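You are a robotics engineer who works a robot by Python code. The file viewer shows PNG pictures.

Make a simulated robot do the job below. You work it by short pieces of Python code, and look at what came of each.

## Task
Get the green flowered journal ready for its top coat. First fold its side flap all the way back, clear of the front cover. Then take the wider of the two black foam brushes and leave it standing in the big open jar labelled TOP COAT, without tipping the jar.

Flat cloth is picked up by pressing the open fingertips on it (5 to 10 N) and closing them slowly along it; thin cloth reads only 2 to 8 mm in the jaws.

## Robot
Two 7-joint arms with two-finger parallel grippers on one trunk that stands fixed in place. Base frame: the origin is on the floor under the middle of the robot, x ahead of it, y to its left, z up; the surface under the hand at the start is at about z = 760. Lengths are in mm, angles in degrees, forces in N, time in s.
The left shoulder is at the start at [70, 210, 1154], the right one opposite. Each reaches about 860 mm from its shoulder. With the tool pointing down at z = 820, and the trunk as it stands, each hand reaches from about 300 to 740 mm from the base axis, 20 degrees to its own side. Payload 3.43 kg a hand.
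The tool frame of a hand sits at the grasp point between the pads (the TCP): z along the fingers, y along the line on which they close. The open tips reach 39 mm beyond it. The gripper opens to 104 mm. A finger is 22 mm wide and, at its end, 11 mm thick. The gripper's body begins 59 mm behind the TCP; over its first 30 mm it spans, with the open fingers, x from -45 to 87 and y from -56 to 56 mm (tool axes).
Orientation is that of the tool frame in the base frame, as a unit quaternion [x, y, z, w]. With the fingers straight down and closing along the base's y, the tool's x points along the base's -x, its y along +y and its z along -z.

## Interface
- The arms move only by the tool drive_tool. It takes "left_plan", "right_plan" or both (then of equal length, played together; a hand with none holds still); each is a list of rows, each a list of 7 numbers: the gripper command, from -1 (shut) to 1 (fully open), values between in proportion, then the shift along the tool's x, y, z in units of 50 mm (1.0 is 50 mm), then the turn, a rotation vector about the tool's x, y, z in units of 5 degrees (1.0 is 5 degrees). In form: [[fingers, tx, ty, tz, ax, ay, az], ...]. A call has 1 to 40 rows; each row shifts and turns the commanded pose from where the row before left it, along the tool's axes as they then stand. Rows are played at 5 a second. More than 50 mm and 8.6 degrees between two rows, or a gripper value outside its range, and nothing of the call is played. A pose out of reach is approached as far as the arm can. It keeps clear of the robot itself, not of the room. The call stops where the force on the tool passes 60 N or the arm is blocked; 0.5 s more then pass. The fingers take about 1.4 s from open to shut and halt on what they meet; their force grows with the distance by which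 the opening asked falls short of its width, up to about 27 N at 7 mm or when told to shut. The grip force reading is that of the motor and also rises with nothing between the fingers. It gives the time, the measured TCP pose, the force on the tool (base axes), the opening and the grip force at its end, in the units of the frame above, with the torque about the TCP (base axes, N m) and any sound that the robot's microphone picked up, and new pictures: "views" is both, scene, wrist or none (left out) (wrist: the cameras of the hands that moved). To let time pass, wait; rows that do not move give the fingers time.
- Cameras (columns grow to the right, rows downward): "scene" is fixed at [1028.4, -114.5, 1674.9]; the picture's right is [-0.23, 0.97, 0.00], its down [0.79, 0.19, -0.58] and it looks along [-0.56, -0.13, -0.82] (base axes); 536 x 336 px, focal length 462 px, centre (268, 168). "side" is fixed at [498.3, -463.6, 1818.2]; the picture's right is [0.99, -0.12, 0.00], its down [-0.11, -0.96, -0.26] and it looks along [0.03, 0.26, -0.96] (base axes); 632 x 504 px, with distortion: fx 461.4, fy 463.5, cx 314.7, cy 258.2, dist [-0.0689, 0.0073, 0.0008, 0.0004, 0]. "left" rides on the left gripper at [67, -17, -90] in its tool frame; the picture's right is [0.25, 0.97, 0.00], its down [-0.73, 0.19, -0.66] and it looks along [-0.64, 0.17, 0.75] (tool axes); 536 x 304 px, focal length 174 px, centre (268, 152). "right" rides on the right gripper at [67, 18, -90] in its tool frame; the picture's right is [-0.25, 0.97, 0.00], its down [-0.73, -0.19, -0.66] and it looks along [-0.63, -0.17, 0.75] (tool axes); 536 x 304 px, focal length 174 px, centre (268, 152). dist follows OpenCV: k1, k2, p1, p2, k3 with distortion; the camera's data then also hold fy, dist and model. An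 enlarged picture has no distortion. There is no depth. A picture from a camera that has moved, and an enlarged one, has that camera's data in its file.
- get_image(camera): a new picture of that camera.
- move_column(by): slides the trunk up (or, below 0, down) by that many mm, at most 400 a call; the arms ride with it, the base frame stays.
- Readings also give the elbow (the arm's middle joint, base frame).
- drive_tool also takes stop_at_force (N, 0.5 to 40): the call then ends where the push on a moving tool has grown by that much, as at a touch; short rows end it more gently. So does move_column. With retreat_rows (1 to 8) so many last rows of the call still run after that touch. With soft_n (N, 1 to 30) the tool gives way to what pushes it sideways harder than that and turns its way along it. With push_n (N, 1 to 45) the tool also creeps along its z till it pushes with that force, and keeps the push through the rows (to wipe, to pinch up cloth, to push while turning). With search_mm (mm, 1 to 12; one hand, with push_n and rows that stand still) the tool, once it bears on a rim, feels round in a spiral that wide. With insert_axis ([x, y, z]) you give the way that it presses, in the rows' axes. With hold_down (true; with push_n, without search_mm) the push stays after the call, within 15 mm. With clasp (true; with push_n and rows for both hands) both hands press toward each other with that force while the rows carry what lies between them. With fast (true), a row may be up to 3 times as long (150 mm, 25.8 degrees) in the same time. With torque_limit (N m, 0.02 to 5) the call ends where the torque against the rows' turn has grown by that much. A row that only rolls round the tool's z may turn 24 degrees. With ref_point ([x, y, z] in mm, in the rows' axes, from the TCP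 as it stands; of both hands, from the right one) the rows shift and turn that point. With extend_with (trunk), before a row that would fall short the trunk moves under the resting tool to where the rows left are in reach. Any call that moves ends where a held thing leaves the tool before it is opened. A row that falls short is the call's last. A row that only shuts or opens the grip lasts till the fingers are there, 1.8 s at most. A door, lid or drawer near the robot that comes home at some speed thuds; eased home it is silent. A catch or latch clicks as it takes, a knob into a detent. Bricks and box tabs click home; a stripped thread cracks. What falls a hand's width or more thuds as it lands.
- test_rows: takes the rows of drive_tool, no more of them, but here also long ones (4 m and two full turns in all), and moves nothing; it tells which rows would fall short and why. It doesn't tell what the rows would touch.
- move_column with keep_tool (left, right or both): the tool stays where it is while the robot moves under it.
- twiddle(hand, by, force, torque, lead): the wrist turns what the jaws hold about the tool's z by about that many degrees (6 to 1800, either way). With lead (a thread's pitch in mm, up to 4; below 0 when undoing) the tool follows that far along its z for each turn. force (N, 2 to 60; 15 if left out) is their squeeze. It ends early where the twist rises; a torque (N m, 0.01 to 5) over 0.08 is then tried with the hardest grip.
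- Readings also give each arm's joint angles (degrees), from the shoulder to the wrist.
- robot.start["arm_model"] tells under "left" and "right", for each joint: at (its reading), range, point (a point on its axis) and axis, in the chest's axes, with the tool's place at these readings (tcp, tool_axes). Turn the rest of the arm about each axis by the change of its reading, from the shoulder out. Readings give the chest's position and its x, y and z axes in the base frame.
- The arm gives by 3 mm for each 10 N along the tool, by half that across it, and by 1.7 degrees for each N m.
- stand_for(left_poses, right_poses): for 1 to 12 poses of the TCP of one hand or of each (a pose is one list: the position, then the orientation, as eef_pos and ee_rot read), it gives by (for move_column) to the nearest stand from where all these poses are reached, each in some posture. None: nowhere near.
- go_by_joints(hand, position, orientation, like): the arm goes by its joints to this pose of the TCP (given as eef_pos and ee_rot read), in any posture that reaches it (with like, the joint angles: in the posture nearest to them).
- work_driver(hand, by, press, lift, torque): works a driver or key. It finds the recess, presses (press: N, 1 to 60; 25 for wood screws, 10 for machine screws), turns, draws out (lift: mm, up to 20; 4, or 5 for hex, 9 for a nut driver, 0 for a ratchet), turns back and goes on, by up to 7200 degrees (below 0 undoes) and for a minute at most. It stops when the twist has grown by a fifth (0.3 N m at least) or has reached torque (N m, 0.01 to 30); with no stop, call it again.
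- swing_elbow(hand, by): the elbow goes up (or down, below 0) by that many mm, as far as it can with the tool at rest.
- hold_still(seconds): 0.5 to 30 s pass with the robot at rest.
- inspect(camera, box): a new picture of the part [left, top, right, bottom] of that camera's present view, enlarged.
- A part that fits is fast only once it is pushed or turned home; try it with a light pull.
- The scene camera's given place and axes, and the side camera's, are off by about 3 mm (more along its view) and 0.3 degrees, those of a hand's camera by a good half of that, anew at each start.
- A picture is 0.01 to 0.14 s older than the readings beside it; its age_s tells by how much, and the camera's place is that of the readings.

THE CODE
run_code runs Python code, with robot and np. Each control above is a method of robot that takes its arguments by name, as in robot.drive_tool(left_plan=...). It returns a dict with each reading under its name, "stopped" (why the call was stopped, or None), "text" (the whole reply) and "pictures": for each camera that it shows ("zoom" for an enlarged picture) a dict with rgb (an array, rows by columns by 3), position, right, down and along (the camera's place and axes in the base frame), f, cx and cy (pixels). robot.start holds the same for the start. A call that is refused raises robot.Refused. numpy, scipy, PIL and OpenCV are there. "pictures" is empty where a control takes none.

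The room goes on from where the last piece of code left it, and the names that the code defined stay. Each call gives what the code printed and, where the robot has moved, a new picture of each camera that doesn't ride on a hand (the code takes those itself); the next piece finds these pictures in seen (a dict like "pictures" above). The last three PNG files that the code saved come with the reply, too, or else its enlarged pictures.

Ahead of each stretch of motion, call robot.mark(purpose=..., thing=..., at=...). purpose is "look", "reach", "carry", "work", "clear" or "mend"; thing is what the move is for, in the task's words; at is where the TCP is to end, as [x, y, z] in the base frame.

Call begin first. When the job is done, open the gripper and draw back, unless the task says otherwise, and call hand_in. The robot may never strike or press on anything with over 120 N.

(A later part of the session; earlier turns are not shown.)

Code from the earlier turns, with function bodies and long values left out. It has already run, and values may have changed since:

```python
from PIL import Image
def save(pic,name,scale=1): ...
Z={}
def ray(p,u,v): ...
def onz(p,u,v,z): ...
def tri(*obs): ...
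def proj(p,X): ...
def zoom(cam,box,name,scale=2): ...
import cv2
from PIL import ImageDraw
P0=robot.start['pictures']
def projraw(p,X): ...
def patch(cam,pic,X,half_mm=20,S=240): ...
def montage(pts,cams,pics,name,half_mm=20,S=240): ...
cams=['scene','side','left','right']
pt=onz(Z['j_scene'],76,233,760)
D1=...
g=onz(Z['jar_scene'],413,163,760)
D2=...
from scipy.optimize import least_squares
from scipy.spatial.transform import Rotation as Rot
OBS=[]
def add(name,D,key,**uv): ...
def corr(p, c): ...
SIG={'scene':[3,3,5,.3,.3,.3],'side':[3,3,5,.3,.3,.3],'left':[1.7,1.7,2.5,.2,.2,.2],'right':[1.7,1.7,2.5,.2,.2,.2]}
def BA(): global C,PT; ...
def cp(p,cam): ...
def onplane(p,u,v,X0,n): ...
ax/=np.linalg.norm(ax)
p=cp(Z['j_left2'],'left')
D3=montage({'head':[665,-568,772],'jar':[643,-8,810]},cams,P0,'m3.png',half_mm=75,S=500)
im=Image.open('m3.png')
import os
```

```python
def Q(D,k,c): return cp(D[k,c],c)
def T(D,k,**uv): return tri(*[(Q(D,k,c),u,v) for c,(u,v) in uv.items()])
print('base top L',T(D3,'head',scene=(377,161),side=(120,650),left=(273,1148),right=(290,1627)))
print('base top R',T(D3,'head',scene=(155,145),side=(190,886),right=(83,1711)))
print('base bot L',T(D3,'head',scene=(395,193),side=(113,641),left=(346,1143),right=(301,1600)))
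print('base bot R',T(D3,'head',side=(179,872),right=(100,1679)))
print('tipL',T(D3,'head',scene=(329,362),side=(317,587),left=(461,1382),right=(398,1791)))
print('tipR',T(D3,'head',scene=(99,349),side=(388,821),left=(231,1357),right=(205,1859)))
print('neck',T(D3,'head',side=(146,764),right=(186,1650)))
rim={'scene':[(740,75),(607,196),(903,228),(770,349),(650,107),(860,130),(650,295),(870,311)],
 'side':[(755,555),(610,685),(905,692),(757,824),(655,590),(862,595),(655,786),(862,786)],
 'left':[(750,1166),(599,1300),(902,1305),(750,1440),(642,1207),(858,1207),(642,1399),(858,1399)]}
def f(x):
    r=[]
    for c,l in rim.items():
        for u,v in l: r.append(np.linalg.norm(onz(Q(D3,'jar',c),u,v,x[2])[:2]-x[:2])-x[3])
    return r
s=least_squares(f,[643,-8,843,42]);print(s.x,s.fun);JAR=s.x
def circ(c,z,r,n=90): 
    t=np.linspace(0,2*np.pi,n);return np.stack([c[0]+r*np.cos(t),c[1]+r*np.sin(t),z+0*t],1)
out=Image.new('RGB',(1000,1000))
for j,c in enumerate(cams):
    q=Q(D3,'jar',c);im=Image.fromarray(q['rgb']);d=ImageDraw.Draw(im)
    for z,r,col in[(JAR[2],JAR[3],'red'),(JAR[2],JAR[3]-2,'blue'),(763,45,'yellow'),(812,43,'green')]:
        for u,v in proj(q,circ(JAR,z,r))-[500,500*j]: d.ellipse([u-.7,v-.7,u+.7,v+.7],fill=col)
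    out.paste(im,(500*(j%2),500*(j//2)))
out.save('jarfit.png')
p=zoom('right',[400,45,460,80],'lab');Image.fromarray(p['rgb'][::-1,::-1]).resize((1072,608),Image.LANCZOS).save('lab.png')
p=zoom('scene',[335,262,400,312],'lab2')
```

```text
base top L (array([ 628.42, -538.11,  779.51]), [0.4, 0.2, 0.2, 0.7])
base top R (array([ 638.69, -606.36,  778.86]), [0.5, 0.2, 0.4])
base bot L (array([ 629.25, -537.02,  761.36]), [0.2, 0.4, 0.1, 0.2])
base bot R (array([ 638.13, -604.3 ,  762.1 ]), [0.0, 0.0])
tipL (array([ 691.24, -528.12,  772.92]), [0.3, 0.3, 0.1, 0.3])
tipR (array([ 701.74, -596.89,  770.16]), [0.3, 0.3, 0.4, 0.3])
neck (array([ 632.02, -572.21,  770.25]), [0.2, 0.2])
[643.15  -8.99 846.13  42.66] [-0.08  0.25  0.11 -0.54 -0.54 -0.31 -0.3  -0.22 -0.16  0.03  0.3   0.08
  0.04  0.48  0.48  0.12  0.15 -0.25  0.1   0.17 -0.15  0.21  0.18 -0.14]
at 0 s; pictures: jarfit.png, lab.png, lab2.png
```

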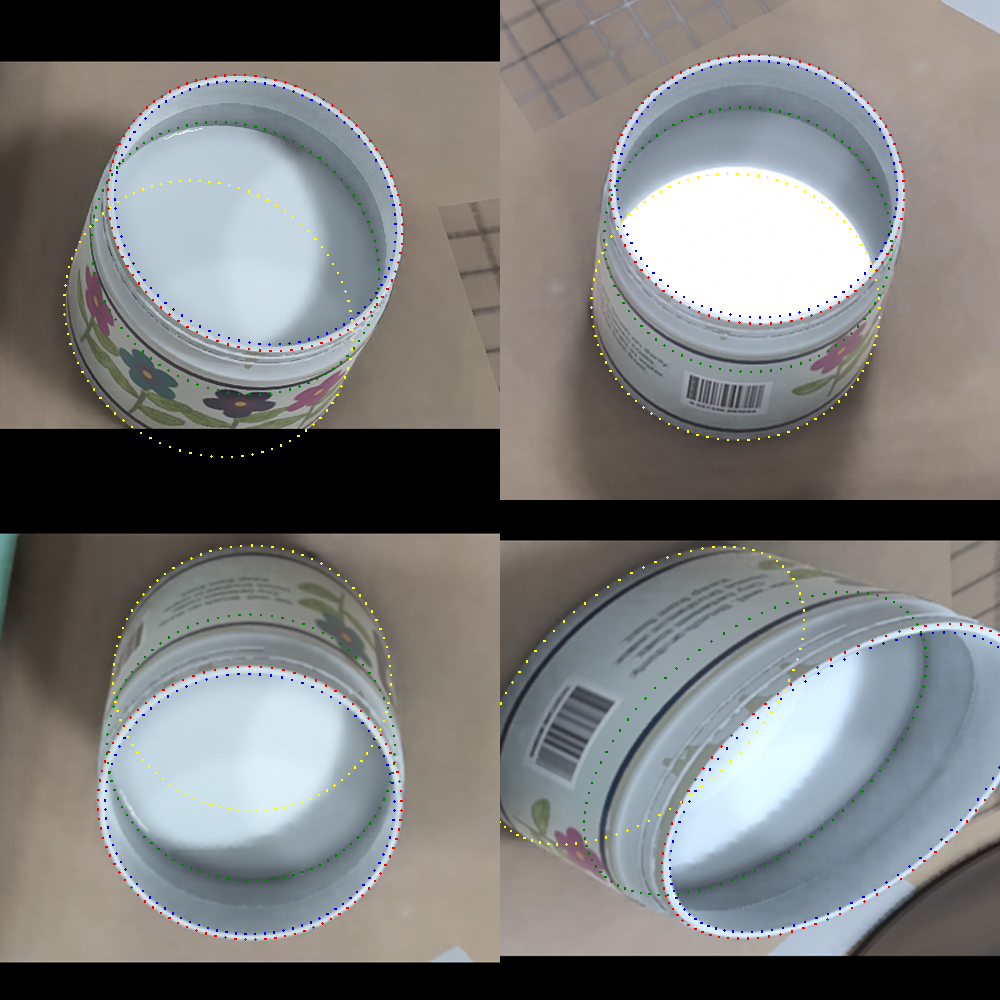

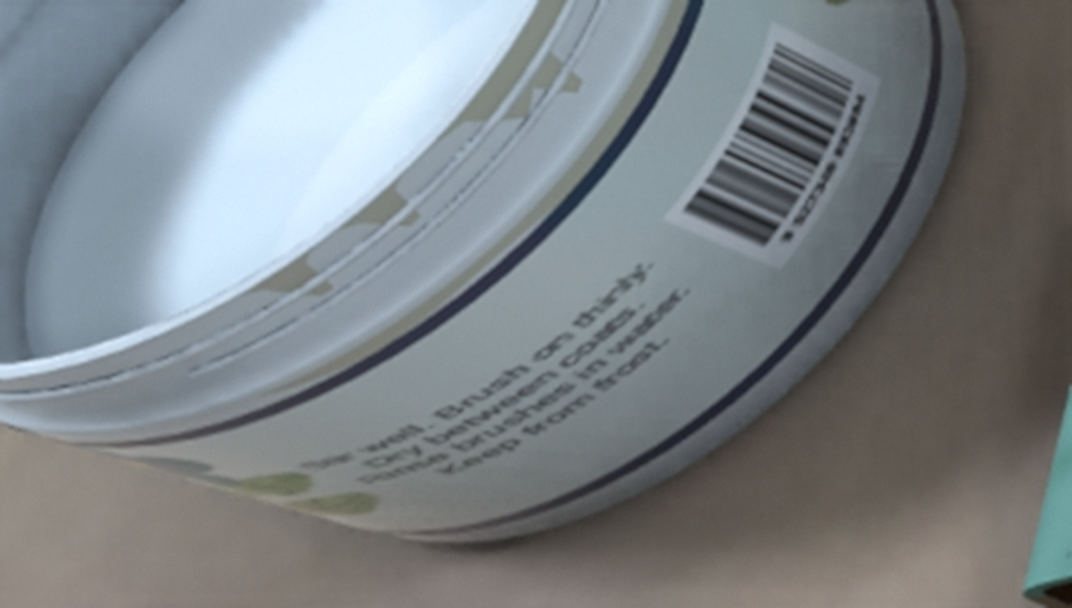

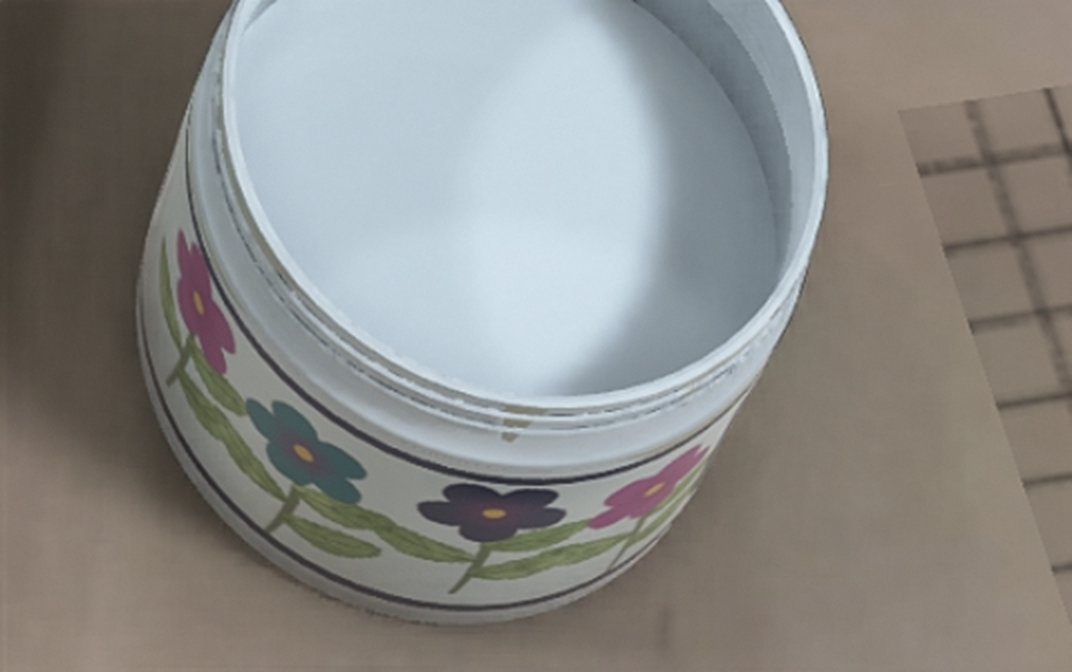

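```python
from scipy.spatial.transform import Slerp
ST=dict(robot.start)
def pose(h,r=None):
    r=r or ST;return np.array(r[h+'_eef_pos'],float),Rot.from_quat(r[h+'_ee_rot'])
Rd=Rot.from_quat([0,1,0,0])
def RZ(a):return Rot.from_euler('z',a,degrees=True)
def RY(a):return Rot.from_euler('y',a,degrees=True)
def RX(a):return Rot.from_euler('x',a,degrees=True)
def rows_from(p0,R0,seq):
    rows=[]
    for p,R,g in seq:
        t=R0.inv().apply(np.array(p)-p0)/50;w=np.degrees((R0.inv()*R).as_rotvec())/5
        rows.append([float(g)]+[float(a) for a in t]+[float(a) for a in w]);p0,R0=np.array(p,float),R
    return rows
def fk(h,q):
    m=robot.start['arm_model'][h];Rc=Rot.identity();tc=np.zeros(3);pts=[]
    for i in range(7):
        a=np.array(m['axis'][i]);p=np.array(m['point'][i])
        pts.append(Rc.apply(p)+tc)
        Ri=Rot.from_rotvec(a/np.linalg.norm(a)*np.radians(q[i]-m['at'][i]))
        tc=Rc.apply(p-Ri.apply(p))+tc;Rc=Rc*Ri
    ch=np.array(ST['chest position']);A=Rot.from_matrix(np.array(ST['chest axes']).T)
    return A.apply(Rc.apply(m['tcp'])+tc)+ch,A*Rc*Rot.from_matrix(np.array(m['tool_axes']).T),A.apply(pts)+ch
print(fk('right',ST['right_joint angles'])[0])
def ik(h,p,R,q0):
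    rg=np.array(robot.start['arm_model'][h]['range']);q0=np.clip(q0,rg[:,0]+.01,rg[:,1]-.01)
    def f(q):
        P,Rr,_=fk(h,q);return np.r_[P-p,np.degrees((Rr*R.inv()).as_rotvec())*4,(q-q0)*0.02]
    s=least_squares(f,q0,bounds=(rg[:,0],rg[:,1]));return s.x,np.linalg.norm(s.fun[:6])
def tcp_for_tip(tip,R): return np.array(tip,float)-R.apply([0,0,39])
bend=PT['bend'];btip=(PT['btipL']+PT['btipR'])/2;bd=(btip-bend)/np.linalg.norm(btip-bend);byaw=np.degrees(np.arctan2(bd[1],bd[0]));print(bd,byaw,np.linalg.norm(btip-bend))
p0,R0=pose('right')
Rf0=RX(-25)*RY(-15)*Rd;Rf1=RY(-15)*Rd
print(Rf0.apply([0,0,1]))
for a in(20,35):
  for head in(45,70,90,110):
    Rp=RZ(byaw)*RY(-a)*Rd
    Rj=RZ(head-180)*RY(90)*RY(-a)*Rd
    g=bend+bd*35
    seq=[(tcp_for_tip([650,-175,825],Rf0),Rf0,-1),(tcp_for_tip([650,-240,840],Rf0),Rf0,-1),(tcp_for_tip([650,-305,766],Rf1),Rf1,-1),
     (tcp_for_tip([640,-340,850],Rf1),Rf1,0),(g-Rp.apply([0,0,90]),Rp,0),(g-Rp.apply([0,0,32]),Rp,0),(g-Rp.apply([0,0,32])+[0,0,100],Rp,-1),
     (np.array([643,-9,1010])-Rj.apply([0,0,32]),Rj,-1),(np.array([643,-9,898])-Rj.apply([0,0,32]),Rj,-1)]
    r=robot.test_rows(right_plan=rows_from(p0,R0,seq))
    print(a,head,'turn',np.degrees((Rp.inv()*Rj).magnitude()),r['text'])
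```

```text
[ 469.92 -391.95 1168.52]
[0.99 0.14 0.03] 8.206205559319677 168.34155793107854
[ 0.26 -0.41 -0.88]
20 45 turn 154.21044810383034 right hand would fall short: row 1, 2, 3, 4, 6, 8, 9 (row 1: joint 2, 5 at its end (1 is at the shoulder); short by 235.0 mm and 16.0 degrees; another posture of the arm reaches the last pose; with extend_with the robot looks for a place from which the rows are in reach)
20 70 turn 137.41913545909173 right hand would fall short: row 1, 2, 3, 4, 6, 8, 9 (row 1: joint 2, 5 at its end (1 is at the shoulder); short by 235.0 mm and 16.0 degrees; another posture of the arm reaches the last pose; with extend_with the robot looks for a place from which the rows are in reach)
20 90 turn 124.84568039038791 right hand would fall short: row 1, 2, 3, 4, 6, 8, 9 (row 1: joint 2, 5 at its end (1 is at the shoulder); short by 235.0 mm and 16.0 degrees; another posture of the arm reaches the last pose; with extend_with the robot looks for a place from which the rows are in reach)
20 110 turn 113.44102895519755 right hand would fall short: row 1, 2, 3, 4, 6, 8, 9 (row 1: joint 2, 5 at its end (1 is at the shoulder); short by 235.0 mm and 16.0 degrees; the last pose is in reach with the trunk moved by -50.0 mm; with extend_with the robot looks for a place from which the rows are in reach)
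35 45 turn 154.21044810383034 right hand would fall short: row 1, 2, 3, 4, 6, 8, 9 (row 1: joint 2, 5 at its end (1 is at the shoulder); short by 235.0 mm and 16.0 degrees; another posture of the arm reaches the last pose; with extend_with the robot looks for a place from which the rows are in reach)
35 70 turn 137.41913545909176 right hand would fall short: row 1, 2, 3, 4, 6, 8, 9 (row 1: joint 2, 5 at its end (1 is at the shoulder); short by 235.0 mm and 16.0 degrees; another posture of the arm reaches the last pose; with extend_with the robot looks for a place from which the rows are in reach)
35 90 turn 124.84568039038794 right hand would fall short: row 1, 2, 3, 4, 6, 8, 9 (row 1: joint 2, 5 at its end (1 is at the shoulder); short by 235.0 mm and 16.0 degrees; another posture of the arm reaches the last pose; with extend_with the robot looks for a place from which the rows are in reach)
35 110 turn 113.44102895519757 right hand would fall short: row 1, 2, 3, 4, 6, 8, 9 (row 1: joint 2, 5 at its end (1 is at the shoulder); short by 235.0 mm and 16.0 degrees; another posture of the arm reaches the last pose; with extend_with the robot looks for a place from which the rows are in reach)
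at 0 s; pictures: scene, side
```

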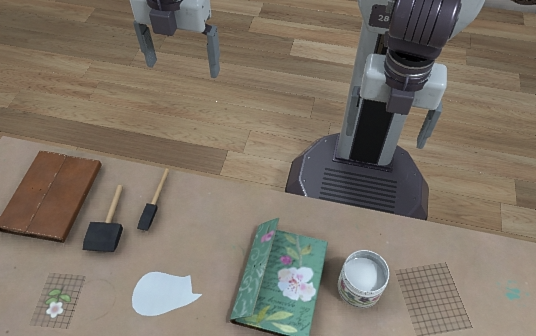

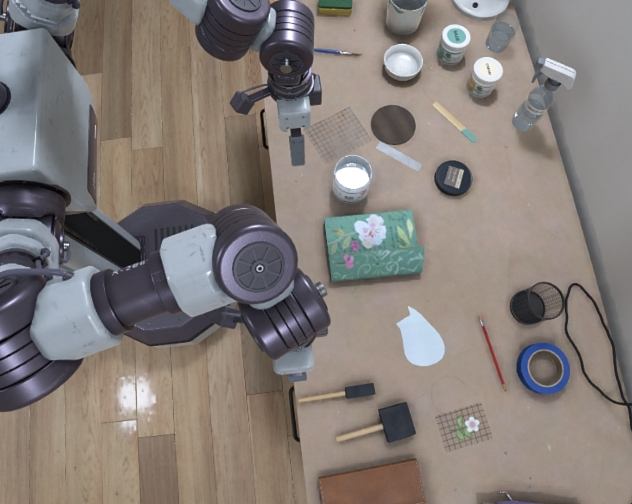

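```python
import time
def rod(a,t):
    K=np.array([[0,-a[2],a[1]],[a[2],0,-a[0]],[-a[1],a[0],0]]);return np.eye(3)+np.sin(t)*K+(1-np.cos(t))*K@K
AM={h:{k:np.array(v,float) for k,v in robot.start['arm_model'][h].items()} for h in('left','right')}
for h in AM: AM[h]['axis']/=np.linalg.norm(AM[h]['axis'],axis=1)[:,None];AM[h]['T']=Rot.from_matrix(AM[h]['tool_axes'].T).as_matrix()
def fkj(h,q,dz=0):
    m=AM[h];Rc=np.array(ST['chest axes']).T;tc=np.array(ST['chest position'])+[0,0,dz];pts=[];axs=[]
    for i in range(7):
        a=m['axis'][i];p=m['point'][i];pts.append(Rc@p+tc);axs.append(Rc@a)
        Ri=rod(a,np.radians(q[i]-m['at'][i]));tc=Rc@(p-Ri@p)+tc;Rc=Rc@Ri
    P=Rc@m['tcp']+tc;pts=np.array(pts);axs=np.array(axs)
    J=np.r_[np.cross(axs,P-pts).T*np.pi/180,axs.T*4]
    return P,Rc@m['T'],pts,J
def ik(h,p,R,q0,dz=0,center=0.0,it=60):
    rg=AM[h]['range'];q=np.array(q0,float);Rm=R.as_matrix()
    for k in range(it):
        P,Rr,_,J=fkj(h,q,dz)
        e=np.r_[p-P,np.degrees(cv2.Rodrigues(Rm@Rr.T)[0].ravel())*4]
        if np.linalg.norm(e)<.2 and (not center or k>=it-10): break
        Ji=J.T@np.linalg.inv(J@J.T+0.02*np.eye(6));dq=Ji@e
        if center and k<it-10:
            g=np.exp(-(q-rg[:,0])/15)-np.exp(-(rg[:,1]-q)/15)
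            n=np.linalg.svd(J)[2][-1];dq+=center*n*(n@g)
        dq*=min(1,20/max(abs(dq).max(),1e-9));q=np.clip(q+dq,rg[:,0],rg[:,1])
    return q,np.linalg.norm(e)
def margin(h,q): rg=AM[h]['range'];return min((q-rg[:,0]).min(),(rg[:,1]-q).min())
rng=np.random.default_rng(0)
def allik(h,p,R,dz=0,n=30):
    rg=AM[h]['range'];S=[]
    for i in range(n):
        q,e=ik(h,p,R,rng.uniform(rg[:,0],rg[:,1]),dz,center=15)
        if e<1 and not any(abs(q-s).max()<25 for s in S): S.append(q)
    return sorted(S,key=lambda q:-margin(h,q))
def show(n,h,p,R,dz=0):
    print(n,np.round(p))
    for q in allik(h,p,R,dz): print('    ',np.round(q),'m',round(margin(h,q)),'elbow',np.round(fkj(h,q,dz)[2][3]))
t=time.time()
show('start','right',p0,R0)
show('f0','right',tcp_for_tip([650,-175,825],Rf0),Rf0)
show('f1','right',tcp_for_tip([650,-305,766],Rf1),Rf1)
a=30;Rp=RZ(byaw)*RY(-a)*Rd
show('pick','right',g-Rp.apply([0,0,32]),Rp)
for head in(60,90,110):
    Rj=RZ(head-180)*RY(90)*RY(-a)*Rd
    show('jar%d'%head,'right',np.array([643,-9,898])-Rj.apply([0,0,32]),Rj)
    show('jarhi%d'%head,'right',np.array([643,-9,1000])-Rj.apply([0,0,32]),Rj)
print(time.time()-t)
```

```text
start [ 474. -394. 1166.]
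     [ 142.   -3.  117.   86.   73.   53. -168.] m 4 elbow [ 300. -215. 1426.]
     [155.   3. 143.  93.  27.  63. 169.] m 3 elbow [ 239. -248. 1465.]
f0 [ 640. -159.  859.]
     [  99.    2. -126.   63.  -76.   -2.  149.] m 8 elbow [ 424. -194. 1189.]
     [  51.    9.  -48.   76.   28. -114.    1.] m 1 elbow [ 359. -240.  947.]
f1 [ 640. -305.  804.]
     [  86.   37. -102.   68.  -62.   -5.  121.] m 22 elbow [ 372. -397. 1126.]
     [  38.    4.   14.   77.   -9. -101.   -6.] m 14 elbow [ 313. -242.  895.]
     [  40.    7.    0.   75.   33. -101.  -35.] m 14 elbow [ 318. -251.  901.]
     [  91.  -14.  113.   68.   61.   -4. -147.] m 9 elbow [ 422. -153. 1145.]
pick [ 549. -584.  795.]
     [  78.   71. -102.   65.  -37.   11.   82.] m 45 elbow [ 211. -534. 1116.]
     [ 48.  67. -48.  59. -57.  -2.  63.] m 27 elbow [ 203. -527. 1062.]
     [  46.   19.   51.   64.   40.  -92. -100.] m 23 elbow [ 319. -345.  937.]
     [ 42.  20.  65.  65. -36. -93. -37.] m 22 elbow [ 297. -357.  922.]
     [ 43.  17.  56.  69.  10. -94. -75.] m 21 elbow [ 307. -339.  922.]
     [ 96.  34. 138.  59.  56.  -0. 161.] m 9 elbow [ 352. -427. 1159.]
jar60 [629. -33. 914.]
     [  83.   38. -101.   93.  -15.    1.  -98.] m 46 elbow [ 367. -402. 1112.]
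     [  63.   35.  -64.   91.  -40.   -5. -113.] m 44 elbow [ 347. -392. 1025.]
     [105. -17. 144.  84.  80. -29. -42.] m 3 elbow [ 410. -125. 1218.]
jarhi60 [ 629.  -33. 1016.]
     [ 88.  39. -86.  97. -33.   1. -92.] m 47 elbow [ 364. -411. 1144.]
     [119. -16. 146.  90.  80. -20. -38.] m 1 elbow [ 384. -124. 1299.]
jar90 [643. -37. 914.]
     [  85.   26. -101.   60.  -30.   47. -123.] m 46 elbow [ 401. -337. 1117.]
     [  91.   25. -120.   63.   -4.   49. -105.] m 27 elbow [ 403. -336. 1141.]
jarhi90 [ 643.  -37. 1016.]
     [ 100.   28. -113.   68.  -16.   50. -104.] m 34 elbow [ 394. -352. 1196.]
jar110 [652. -35. 914.]
     [  81.    4. -124.   13.    0.   93. -110.] m 11 elbow [ 419. -207. 1081.]
     [  74.   -6.   56.   13.   -1. -107.   70.] m 8 elbow [ 417. -198. 1074.]
jarhi110 [ 652.  -35. 1016.]
     [  96.   12. -122.   34.   -6.   86. -108.] m 25 elbow [ 423. -257. 1171.]
     [  82.   -3.   70.    7.  -37. -112.  111.] m 3 elbow [ 424. -222. 1113.]
     [  87.   -6.   45.    7.   37. -112.   43.] m 3 elbow [ 426. -192. 1158.]
2.8375842571258545
at 0 s; pictures: none, as the robot has not moved
```

```python
pf=zoom('scene',[125,0,235,85],'fing')
pl=zoom('scene',[335,50,455,155],'fingL')
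def toolmesh(P,R):
    pts=[[x,y,z] for x in(-45,87) for y in(-56,56) for z in(-59,-120)]+[[0,y,39] for y in(-63,63)]
    return P+np.array(pts)@R.T
qs=np.array(ST['right_joint angles'])
for sx,fw,yaw in[(-20,25,0),(-20,15,0),(-20,25,-20),(-20,30,20),(-15,25,0),(-25,30,0)]:
    Rf0=RX(sx)*RY(-fw)*RZ(yaw)*Rd
    out=[]
    for tip in([650,-160,900],[660,-185,822],[660,-245,840]):
        q,e=ik('right',tcp_for_tip(tip,Rf0),Rf0,[86,37,-102,68,-62,-5,121],center=15);out.append(q)
        print(sx,fw,yaw,tip,np.round(q),round(e,1),round(margin('right',q)))
Rf0=RX(-20)*RY(-25)*Rd
q1,e=ik('right',tcp_for_tip([650,-160,900],Rf0),Rf0,[86,37,-102,68,-62,-5,121],center=15)
for s in np.linspace(0,1,11):
    P,R,pts,_=fkj('right',qs+(q1-qs)*s);print(round(s,1),np.round(P),np.round(R[:,2],2),'elbow',np.round(pts[3]),'wrist',np.round(pts[5]))
print(np.round(fkj('left',ST['left_joint angles'])[2]))
```

```text
-20 25 0 [650, -160, 900] [ 109.    9. -123.   84.  -74.   -8.  159.] 0.0 10
-20 25 0 [660, -185, 822] [  97.   13. -118.   78.  -72.  -19.  152.] 0.0 12
-20 25 0 [660, -245, 840] [ 100.   21. -119.   83.  -70.  -19.  147.] 0.0 14
-20 15 0 [650, -160, 900] [ 109.    3. -127.   70.  -74.    8.  151.] 0.0 10
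-20 15 0 [660, -185, 822] [  98.    6. -123.   63.  -73.   -2.  145.] 0.0 11
-20 15 0 [660, -245, 840] [ 101.   15. -124.   69.  -72.   -3.  142.] 0.0 12
-20 25 -20 [650, -160, 900] [ 103.   12. -110.   81.  -83.  -15.  172.] 11.3 0
-20 25 -20 [660, -185, 822] [  93.   15. -109.   76.  -78.  -24.  168.] 0.0 4
-20 25 -20 [660, -245, 840] [  97.   23. -112.   82.  -75.  -23.  165.] 0.0 7
-20 30 20 [650, -160, 900] [ 111.   10. -125.   90.  -71.  -13.  144.] 0.0 13
-20 30 20 [660, -185, 822] [  98.   14. -121.   84.  -69.  -24.  136.] 0.0 15
-20 30 20 [660, -245, 840] [ 100.   23. -120.   89.  -68.  -25.  130.] 0.0 16
-15 25 0 [650, -160, 900] [ 109.   13. -120.   86.  -72.   -8.  158.] 0.0 12
-15 25 0 [660, -185, 822] [  97.   17. -115.   80.  -70.  -19.  151.] 0.0 14
-15 25 0 [660, -245, 840] [ 100.   25. -116.   84.  -68.  -18.  145.] 0.0 16
-25 30 0 [650, -160, 900] [ 109.    7. -124.   88.  -76.  -14.  163.] 0.0 8
-25 30 0 [660, -185, 822] [  96.   11. -120.   81.  -74.  -26.  156.] 0.0 10
-25 30 0 [660, -245, 840] [  99.   20. -120.   87.  -72.  -27.  151.] 0.0 12
0.0 [ 470. -392. 1169.] [ 0. -0. -1.] elbow [ 226. -394. 1415.] wrist [ 469. -392. 1368.]
0.1 [ 414. -511. 1154.] [ 0.12  0.05 -0.99] elbow [ 151. -466. 1387.] wrist [ 391. -522. 1352.]
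0.2 [ 361. -579. 1084.] [ 0.18  0.15 -0.97] elbow [  96. -521. 1324.] wrist [ 326. -608. 1279.]
0.3 [ 338. -587.  985.] [ 0.19  0.28 -0.94] elbow [  76. -554. 1242.] wrist [ 301. -642. 1172.]
0.4 [ 354. -541.  888.] [ 0.16  0.41 -0.9 ] elbow [  96. -564. 1159.] wrist [ 323. -622. 1067.]
0.5 [ 397. -456.  819.] [ 0.08  0.5  -0.86] elbow [ 150. -551. 1094.] wrist [ 381. -555.  991.]
0.6 [ 446. -357.  786.] [-0.02  0.5  -0.87] elbow [ 226. -516. 1062.] wrist [ 450. -457.  959.]
0.7 [ 492. -266.  786.] [-0.08  0.4  -0.91] elbow [ 306. -463. 1069.] wrist [ 508. -346.  968.]
0.8 [ 535. -200.  808.] [-0.03  0.2  -0.98] elbow [ 371. -395. 1112.] wrist [ 541. -239. 1004.]
0.9 [ 581. -162.  854.] [ 0.14 -0.06 -0.99] elbow [ 408. -319. 1179.] wrist [ 552. -150. 1051.]
1.0 [ 634. -148.  933.] [ 0.42 -0.31 -0.85] elbow [ 410. -239. 1256.] wrist [ 549.  -86. 1103.]
[[  70.  139. 1154.]
 [  70.  210. 1154.]
 [ 131.  191. 1239.]
 [ 288.  127. 1423.]
 [ 442.  -25. 1363.]
 [ 508.  -35. 1327.]
 [ 508.  -35. 1272.]]
at 0 s; pictures: fing.png, fingL.png
```

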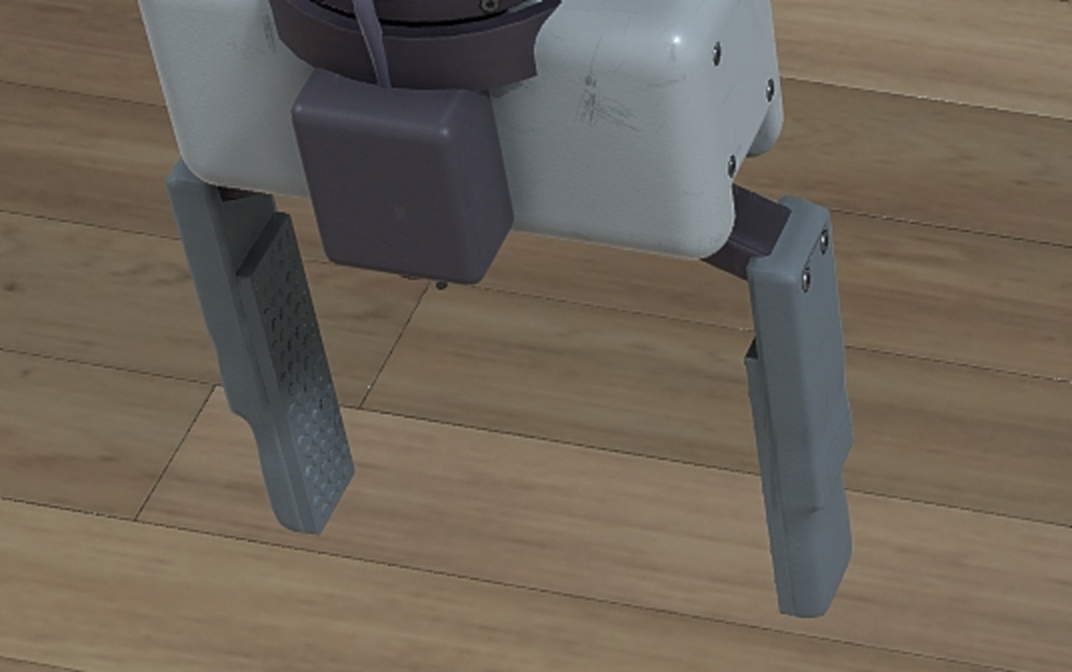

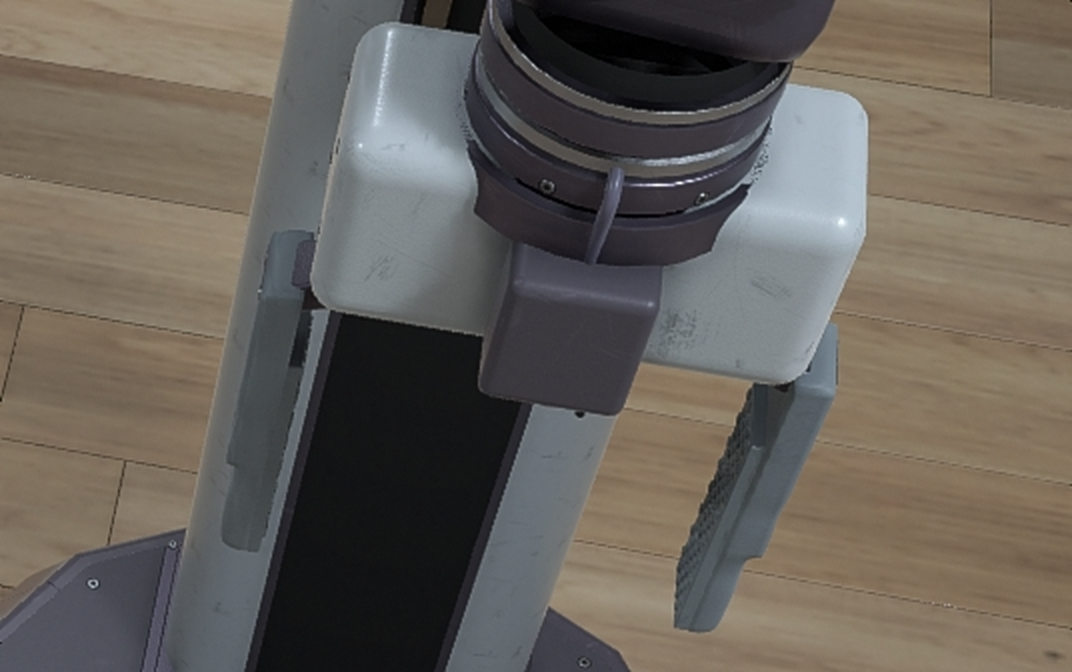

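```python
a=30;Rp=RZ(byaw)*RY(-a)*Rd
for dz in(-150,-220,-280):
    print('dz',dz)
    for sx,fw,x in[(0,30,640),(0,38,640),(-10,38,630),(-15,38,620),(-10,30,620)]:
        Rf0=RX(sx)*RY(-fw)*Rd;o=[]
        for tip in([x,-165,880],[x,-175,822],[x,-305,765]):
            q,e=ik('right',tcp_for_tip(tip,Rf0),Rf0,qs,dz,center=10);o.append((np.round(q).astype(int).tolist(),round(e),round(margin('right',q))))
        print(' ',sx,fw,x,o)
    q,e=ik('right',g-Rp.apply([0,0,32]),Rp,qs,dz,center=10);print('  pick',np.round(q),round(e),round(margin('right',q)))
    for head in(45,55,65):
        Rj=RZ(head-180)*RY(90)*RY(-a)*Rd
        for z in(1000,898):
            q0=qs.copy();q0[6]=-90;q0[4]=-20
            q,e=ik('right',np.array([643,-9,z])-Rj.apply([0,0,32]),Rj,q0,dz,center=10);print('  jar',head,z,np.round(q),round(e),round(margin('right',q)))
```

```text
dz -150
  0 30 640 [([-58, 147, 69, 97, -69, -1, 159], 44, 0), ([-63, 147, 65, 100, -64, -7, 159], 31, 0), ([-58, 139, 41, 100, -42, -5, 146], 0, 8)]
  0 38 640 [([-57, 147, 67, 106, -66, -11, 164], 25, 0), ([-62, 147, 62, 108, -61, -18, 164], 16, 0), ([-57, 136, 38, 107, -36, -17, 146], 0, 9)]
  -10 38 630 [([-60, 147, 72, 106, -79, -15, 166], 69, 0), ([-66, 147, 70, 108, -76, -22, 167], 58, 0), ([-59, 141, 42, 110, -48, -24, 150], 0, 6)]
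  -15 38 620 [([-61, 147, 73, 108, -84, -16, 170], 87, 0), ([-66, 147, 71, 110, -84, -23, 171], 83, 0), ([-60, 143, 43, 112, -54, -28, 153], 0, 4)]
  -10 30 620 [([-59, 147, 72, 101, -81, -5, 163], 82, 0), ([-65, 147, 70, 103, -78, -12, 164], 69, 0), ([-58, 143, 44, 105, -53, -13, 150], 0, 4)]
  pick [-42. 117.  12.  77. -29.  23. 102.] 0 24
  jar 45 1000 [-52. 147.  63. 104. -24.  -3. -55.] 1 0
  jar 45 898 [-61. 147.  55. 108. -12. -13. -61.] 6 0
  jar 55 1000 [-53. 146.  60.  99. -16.  10. -63.] 0 1
  jar 55 898 [-61. 147.  51. 102.  -5.   1. -68.] 1 0
  jar 65 1000 [-55. 147.  58.  91. -10.  23. -70.] 0 0
  jar 65 898 [-63. 147.  50.  95.  -0.  15. -75.] 4 0
dz -220
  0 30 640 [([-51, 147, 70, 91, -74, 8, 155], 59, 0), ([-56, 147, 67, 97, -69, 1, 157], 37, 0), ([-51, 139, 45, 99, -51, 1, 145], 0, 8)]
  0 38 640 [([-51, 147, 70, 101, -70, -2, 161], 33, 0), ([-55, 147, 66, 105, -65, -9, 163], 17, 0), ([-50, 135, 43, 106, -46, -10, 147], 0, 12)]
  -10 38 630 [([-52, 147, 73, 102, -81, -6, 162], 74, 0), ([-58, 147, 71, 106, -78, -13, 165], 58, 0), ([-51, 140, 46, 110, -55, -16, 150], 0, 7)]
  -15 38 620 [([-52, 147, 74, 104, -84, -7, 164], 89, 0), ([-59, 147, 73, 108, -84, -14, 168], 79, 0), ([-51, 142, 47, 112, -60, -19, 153], 0, 5)]
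  -10 30 620 [([-52, 147, 73, 95, -83, 4, 158], 91, 0), ([-57, 147, 71, 100, -80, -3, 161], 72, 0), ([-51, 143, 47, 105, -60, -6, 149], 0, 4)]
  pick [-33. 119.  13.  75. -39.  28. 100.] 0 28
  jar 45 1000 [-48. 147.  69.  98. -32.   6. -53.] 9 0
  jar 45 898 [-55. 147.  60. 106. -20.  -6. -56.] 1 0
  jar 55 1000 [-49. 147.  65.  93. -24.  18. -61.] 2 0
  jar 55 898 [-55. 146.  57. 100. -13.   7. -64.] 0 1
  jar 65 1000 [-51. 147.  64.  85. -18.  31. -68.] 9 0
  jar 65 898 [-57. 147.  55.  93.  -7.  21. -71.] 0 0
dz -280
  0 30 640 [([-46, 147, 70, 84, -77, 14, 150], 81, 0), ([-50, 147, 69, 91, -73, 8, 154], 50, 0), ([-45, 140, 48, 95, -56, 8, 144], 0, 7)]
  0 38 640 [([-45, 147, 71, 94, -73, 5, 157], 49, 0), ([-49, 147, 68, 101, -69, -2, 160], 24, 0), ([-44, 136, 47, 104, -52, -3, 147], 0, 11)]
  -10 38 630 [([-46, 147, 73, 96, -82, 1, 156], 86, 0), ([-51, 147, 72, 102, -80, -5, 161], 64, 0), ([-45, 140, 48, 108, -60, -9, 149], 0, 7)]
  -15 38 620 [([-45, 147, 73, 98, -84, 0, 158], 98, 0), ([-52, 147, 73, 104, -84, -6, 163], 81, 0), ([-44, 143, 48, 110, -64, -11, 151], 0, 4)]
  -10 30 620 [([-46, 147, 72, 88, -84, 10, 152], 106, 0), ([-51, 147, 72, 95, -83, 4, 157], 82, 0), ([-44, 144, 48, 102, -64, 2, 147], 0, 3)]
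  pick [-28. 123.  13.  72. -44.  34.  99.] 0 24
  jar 45 1000 [-45. 147.  74.  90. -37.  13. -54.] 30 0
  jar 45 898 [-51. 147.  65. 102. -27.   1. -54.] 2 0
  jar 55 1000 [-46. 147.  70.  85. -30.  25. -61.] 24 0
  jar 55 898 [-51. 146.  62.  97. -19.  13. -62.] 0 1
  jar 65 1000 [-48. 147.  68.  78. -24.  38. -68.] 35 0
  jar 65 898 [-53. 147.  60.  89. -13.  26. -69.] 0 0
at 0 s; pictures: none, as the robot has not moved
```

```python
from scipy.interpolate import CubicSpline,PchipInterpolator
def ease(n):
    t=np.arange(1,n+1)/n;return 0.35*t+0.65*(3*t*t-2*t**3)
def line(p0,R0,p1,R1,g0,g1=None,n=None,vmax=42,wmax=7.5):
    p0=np.array(p0,float);p1=np.array(p1,float);g1=g0 if g1 is None else g1
    w=(R0.inv()*R1).as_rotvec()
    n=n or max(2,int(np.ceil(1.33*max(np.linalg.norm(p1-p0)/vmax,np.degrees(np.linalg.norm(w))/wmax))))
    return [(p0+(p1-p0)*s,R0*Rot.from_rotvec(w*s),g0+(g1-g0)*s) for s in ease(n)]
pL,RL=pose('left')
for tgt,yaw in[([520,200,1126],0),([520,200,1126],15),([520,200,1126],-15),([540,210,1100],0)]:
    r=robot.test_rows(left_plan=rows_from(pL,RL,line(pL,RL,tgt,RZ(yaw)*RL,1)));print(tgt,yaw,r['text'])
for sx,fw,yaw in[(-15,25,0),(-15,25,15),(-10,25,10)]:
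    Rf0=RX(sx)*RY(-fw)*RZ(yaw)*Rd
    for tip in([630,-175,960],[640,-170,910],[655,-185,822]):
        q,e=ik('right',tcp_for_tip(tip,Rf0),Rf0,[86,37,-102,68,-62,-5,121],center=15)
        print(sx,fw,yaw,tip,np.round(q),round(e,1),round(margin('right',q)))
```

```text
[520, 200, 1126] 0 left hand would fall short: row 3, 4, 5, 6, 7, 8 (row 3: joint 3, 7 at its end (1 is at the shoulder); short by 11.0 mm and 0.0 degrees; another posture of the arm reaches the last pose; with extend_with the robot looks for a place from which the rows are in reach)
[520, 200, 1126] 15 left hand would fall short: row 4, 5, 6, 7, 8 (row 4: joint 3, 7 at its end (1 is at the shoulder); short by 7.0 mm and 0.0 degrees; another posture of the arm reaches the last pose; with extend_with the robot looks for a place from which the rows are in reach)
[520, 200, 1126] -15 left hand would fall short: row 3, 4, 5, 6, 7, 8 (row 3: joint 3, 7 at its end (1 is at the shoulder); short by 30.0 mm and 2.0 degrees; another posture of the arm reaches the last pose; with extend_with the robot looks for a place from which the rows are in reach)
[540, 210, 1100] 0 left hand would fall short: row 3, 4, 5, 6, 7, 8 (row 3: joint 3, 7 at its end (1 is at the shoulder); short by 18.0 mm and 0.0 degrees; another posture of the arm reaches the last pose; with extend_with the robot looks for a place from which the rows are in reach)
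-15 25 0 [630, -175, 960] [ 119.   16. -122.   94.  -72.   -2.  161.] 0.0 11
-15 25 0 [640, -170, 910] [ 111.   15. -120.   90.  -72.   -8.  160.] 0.0 12
-15 25 0 [655, -185, 822] [  97.   17. -116.   82.  -70.  -19.  152.] 0.0 14
-15 25 15 [630, -175, 960] [ 120.   15. -125.   94.  -69.   -1.  147.] 0.0 15
-15 25 15 [640, -170, 910] [ 113.   14. -123.   91.  -69.   -6.  146.] 0.0 15
-15 25 15 [655, -185, 822] [  99.   17. -119.   83.  -68.  -17.  138.] 0.0 16
-10 25 10 [630, -175, 960] [ 119.   19. -122.   95.  -68.   -1.  151.] 0.0 16
-10 25 10 [640, -170, 910] [ 112.   19. -120.   92.  -68.   -7.  149.] 0.0 16
-10 25 10 [655, -185, 822] [  98.   21. -115.   84.  -65.  -17.  141.] 0.0 19
at 0 s; pictures: scene, side
```

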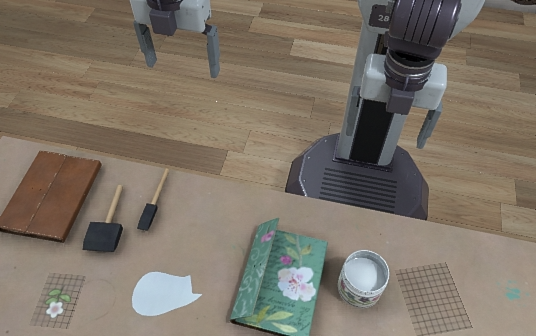

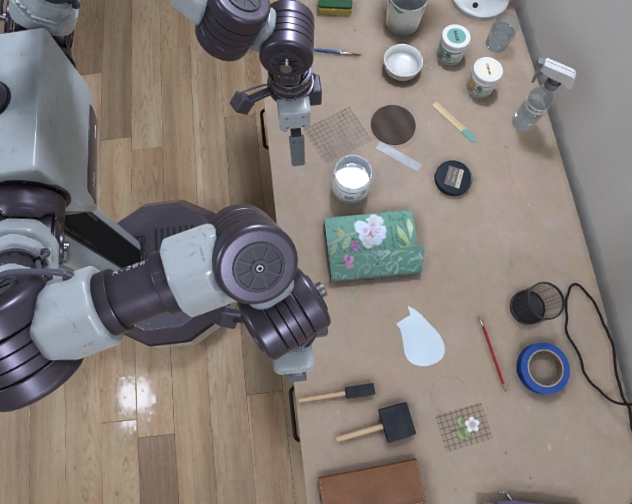

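```python
for tgt,yaw in[([520,170,1126],30),([520,170,1126],45),([560,170,1100],25),([560,170,1100],35),([560,170,1070],20),([560,170,1070],30),([560,170,1040],15)]:
    r=robot.test_rows(left_plan=rows_from(pL,RL,line(pL,RL,tgt,RZ(yaw)*RL,1)))
    R=RZ(yaw)*RL;c=dict(position=np.array(tgt)+R.apply([67,-17,-90]),right=R.apply([.25,.97,0]),down=R.apply([-.73,.19,-.66]),along=R.apply([-.64,.17,.75]),f=174,cx=268,cy=152)
    print(tgt,yaw,proj(c,[643,-9,800]),proj(c,[643,-9,900]),r['text'])
```

```text
[520, 170, 1126] 30 [155.09  20.52] [122.25  26.88] every row is in reach
[520, 170, 1126] 45 [151.4  -19.35] [112.   -25.48] every row is in reach
[560, 170, 1100] 25 [158.09  13.27] [122.31  18.03] left hand would fall short: row 6, 7 (row 6: joint 3, 7 at its end (1 is at the shoulder); short by 32.0 mm and 3.0 degrees; another posture of the arm reaches the last pose; with extend_with the robot looks for a place from which the rows are in reach)
[560, 170, 1100] 35 [156.83 -12.26] [116.91 -16.22] every row is in reach
[560, 170, 1070] 20 [151.74  27.2 ] [111.92  36.99] left hand would fall short: row 5, 6, 7 (row 5: joint 3, 7 at its end (1 is at the shoulder); short by 31.0 mm and 2.0 degrees; another posture of the arm reaches the last pose; with extend_with the robot looks for a place from which the rows are in reach)
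[560, 170, 1070] 30 [147.82   0.94] [102.02   1.79] every row is in reach
[560, 170, 1040] 15 [145.87  42.44] [101.77  58.28] left hand would fall short: row 5, 6, 7, 8 (row 5: joint 3, 7 at its end (1 is at the shoulder); short by 27.0 mm and 1.0 degrees; another posture of the arm reaches the last pose; with extend_with the robot looks for a place from which the rows are in reach)
at 0 s; pictures: scene, side
```

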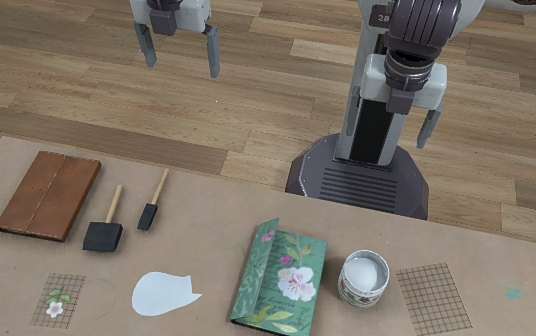

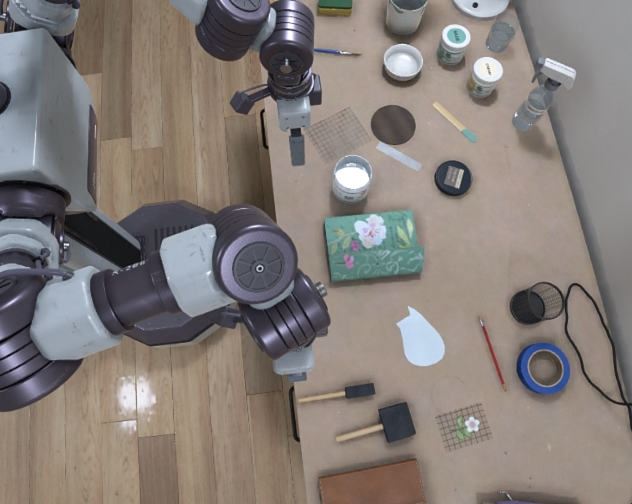

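```python
from scipy.optimize import minimize
Rf0=RX(-15)*RY(-25)*RZ(6)*Rd
goal=tcp_for_tip([645,-175,890],Rf0)
def ev(q,v=False):
    L=[fkj('right',qs+(q-qs)*s) for s in np.linspace(0,1,11)]
    Ps=np.array([l[0] for l in L]+[goal]);Rs=Rot.from_matrix([l[1] for l in L]+[Rf0.as_matrix()])
    ln=np.linalg.norm(np.diff(Ps,axis=0),axis=1).sum();tw=np.degrees((Rs[:-1].inv()*Rs[1:]).magnitude()).sum()
    if v:
        for l in L: print(np.round(l[0]),np.round(l[1][:,2],2),np.round(l[1][:,0],2),np.round(l[2][3]))
        print('len',ln,'direct',np.linalg.norm(goal-Ps[0]),'turn',tw)
    return ln+2*tw+5*max(0,950-Ps[:-1,2].min())+5*max(0,Ps[-2,2]-25-Ps[:-1,2].min())
for lo1,hi2 in[(70,70),(90,60),(100,50)]:
    s=minimize(ev,[110,hi2-1,-110,90,-60,10,140],bounds=[(lo1,160),(10,hi2),(-138,-30),(20,135),(-80,80),(-100,100),(-165,165)],method='Powell',options=dict(maxfev=2500))
    print(np.round(s.x),s.fun);ev(s.x,True)
```

```text
[ 115.   70. -110.  122.  -57.   16.  136.] 1140.603360517187
[ 470. -392. 1169.] [ 0. -0. -1.] [-1.  0. -0.] [ 226. -394. 1415.]
[ 419. -476. 1180.] [ 0.1   0.   -0.99] [-0.98  0.19 -0.1 ] [ 154. -438. 1414.]
[ 368. -533. 1159.] [ 0.18  0.05 -0.98] [-0.93  0.33 -0.15] [  90. -477. 1388.]
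[ 333. -559. 1112.] [ 0.24  0.13 -0.96] [-0.89  0.43 -0.16] [  44. -509. 1344.]
[ 323. -555. 1055.] [ 0.29  0.24 -0.93] [-0.87  0.48 -0.15] [  20. -535. 1289.]
[ 336. -523. 1003.] [ 0.31  0.35 -0.88] [-0.88  0.46 -0.13] [  21. -553. 1235.]
[ 365. -472.  967.] [ 0.31  0.45 -0.84] [-0.91  0.4  -0.13] [  44. -563. 1189.]
[ 397. -410.  950.] [ 0.29  0.53 -0.8 ] [-0.94  0.29 -0.15] [  83. -565. 1161.]
[ 424. -347.  950.] [ 0.25  0.56 -0.79] [-0.97  0.16 -0.19] [ 129. -560. 1154.]
[ 441. -294.  960.] [ 0.22  0.55 -0.81] [-0.97  0.01 -0.25] [ 174. -549. 1171.]
[ 448. -258.  975.] [ 0.21  0.48 -0.85] [-0.94 -0.12 -0.3 ] [ 208. -533. 1207.]
len 876.5714264576035 direct 368.77754935534256 turn 131.90983064748875
[ 110.   60. -102.  125.  -59.   17.  151.] 1179.9937364099915
[ 470. -392. 1169.] [ 0. -0. -1.] [-1.  0. -0.] [ 226. -394. 1415.]
[ 419. -473. 1173.] [ 0.09  0.02 -1.  ] [-0.97  0.2  -0.09] [ 155. -442. 1409.]
[ 372. -524. 1146.] [ 0.17  0.09 -0.98] [-0.92  0.36 -0.12] [  95. -484. 1379.]
[ 342. -542. 1096.] [ 0.22  0.19 -0.96] [-0.88  0.47 -0.11] [  54. -518. 1330.]
[ 338. -528. 1039.] [ 0.26  0.31 -0.91] [-0.86  0.5  -0.07] [  37. -543. 1272.]
[ 354. -486.  990.] [ 0.27  0.43 -0.86] [-0.88  0.48 -0.04] [  46. -559. 1216.]
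[ 382. -423.  960.] [ 0.25  0.53 -0.81] [-0.92  0.4  -0.02] [  77. -565. 1172.]
[ 410. -352.  950.] [ 0.2   0.6  -0.78] [-0.96  0.28 -0.03] [ 124. -561. 1147.]
[ 428. -282.  955.] [ 0.14  0.62 -0.77] [-0.99  0.14 -0.07] [ 177. -549. 1147.]
[ 433. -224.  966.] [ 0.09  0.58 -0.81] [-0.99 -0.01 -0.12] [ 227. -529. 1170.]
[ 431. -187.  978.] [ 0.08  0.49 -0.87] [-0.97 -0.15 -0.17] [ 264. -502. 1215.]
len 885.4382902457118 direct 368.77754935534256 turn 140.72680555929966
[113.  50. -98. 135. -74.  20. 165.] 1187.8882221138856
[ 470. -392. 1169.] [ 0. -0. -1.] [-1.  0. -0.] [ 226. -394. 1415.]
[ 411. -471. 1169.] [ 0.07  0.04 -1.  ] [-0.97  0.24 -0.06] [ 153. -447. 1406.]
[ 359. -514. 1134.] [ 0.12  0.13 -0.98] [-0.91  0.41 -0.06] [  93. -491. 1370.]
[ 329. -521. 1079.] [ 0.16  0.25 -0.96] [-0.86  0.5  -0.01] [  55. -527. 1315.]
[ 324. -493. 1022.] [ 0.16  0.39 -0.91] [-0.85  0.52  0.07] [  46. -551. 1252.]
[ 339. -439.  979.] [ 0.13  0.5  -0.86] [-0.88  0.45  0.13] [  65. -563. 1195.]
[ 360. -370.  956.] [ 0.07  0.57 -0.82] [-0.93  0.34  0.15] [ 107. -563. 1153.]
[ 375. -299.  951.] [-0.01  0.58 -0.81] [-0.97  0.18  0.14] [ 164. -552. 1137.]
[ 381. -239.  957.] [-0.07  0.52 -0.85] [-0.99  0.03  0.1 ] [ 223. -531. 1149.]
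[ 377. -200.  966.] [-0.09  0.4  -0.91] [-0.99 -0.12  0.04] [ 273. -500. 1187.]
[ 372. -187.  976.] [-0.04  0.21 -0.98] [-0.97 -0.23 -0.01] [ 304. -462. 1246.]
len 900.4018870504904 direct 368.77754935534256 turn 143.74316753169765
at 0 s; pictures: none, as the robot has not moved
```

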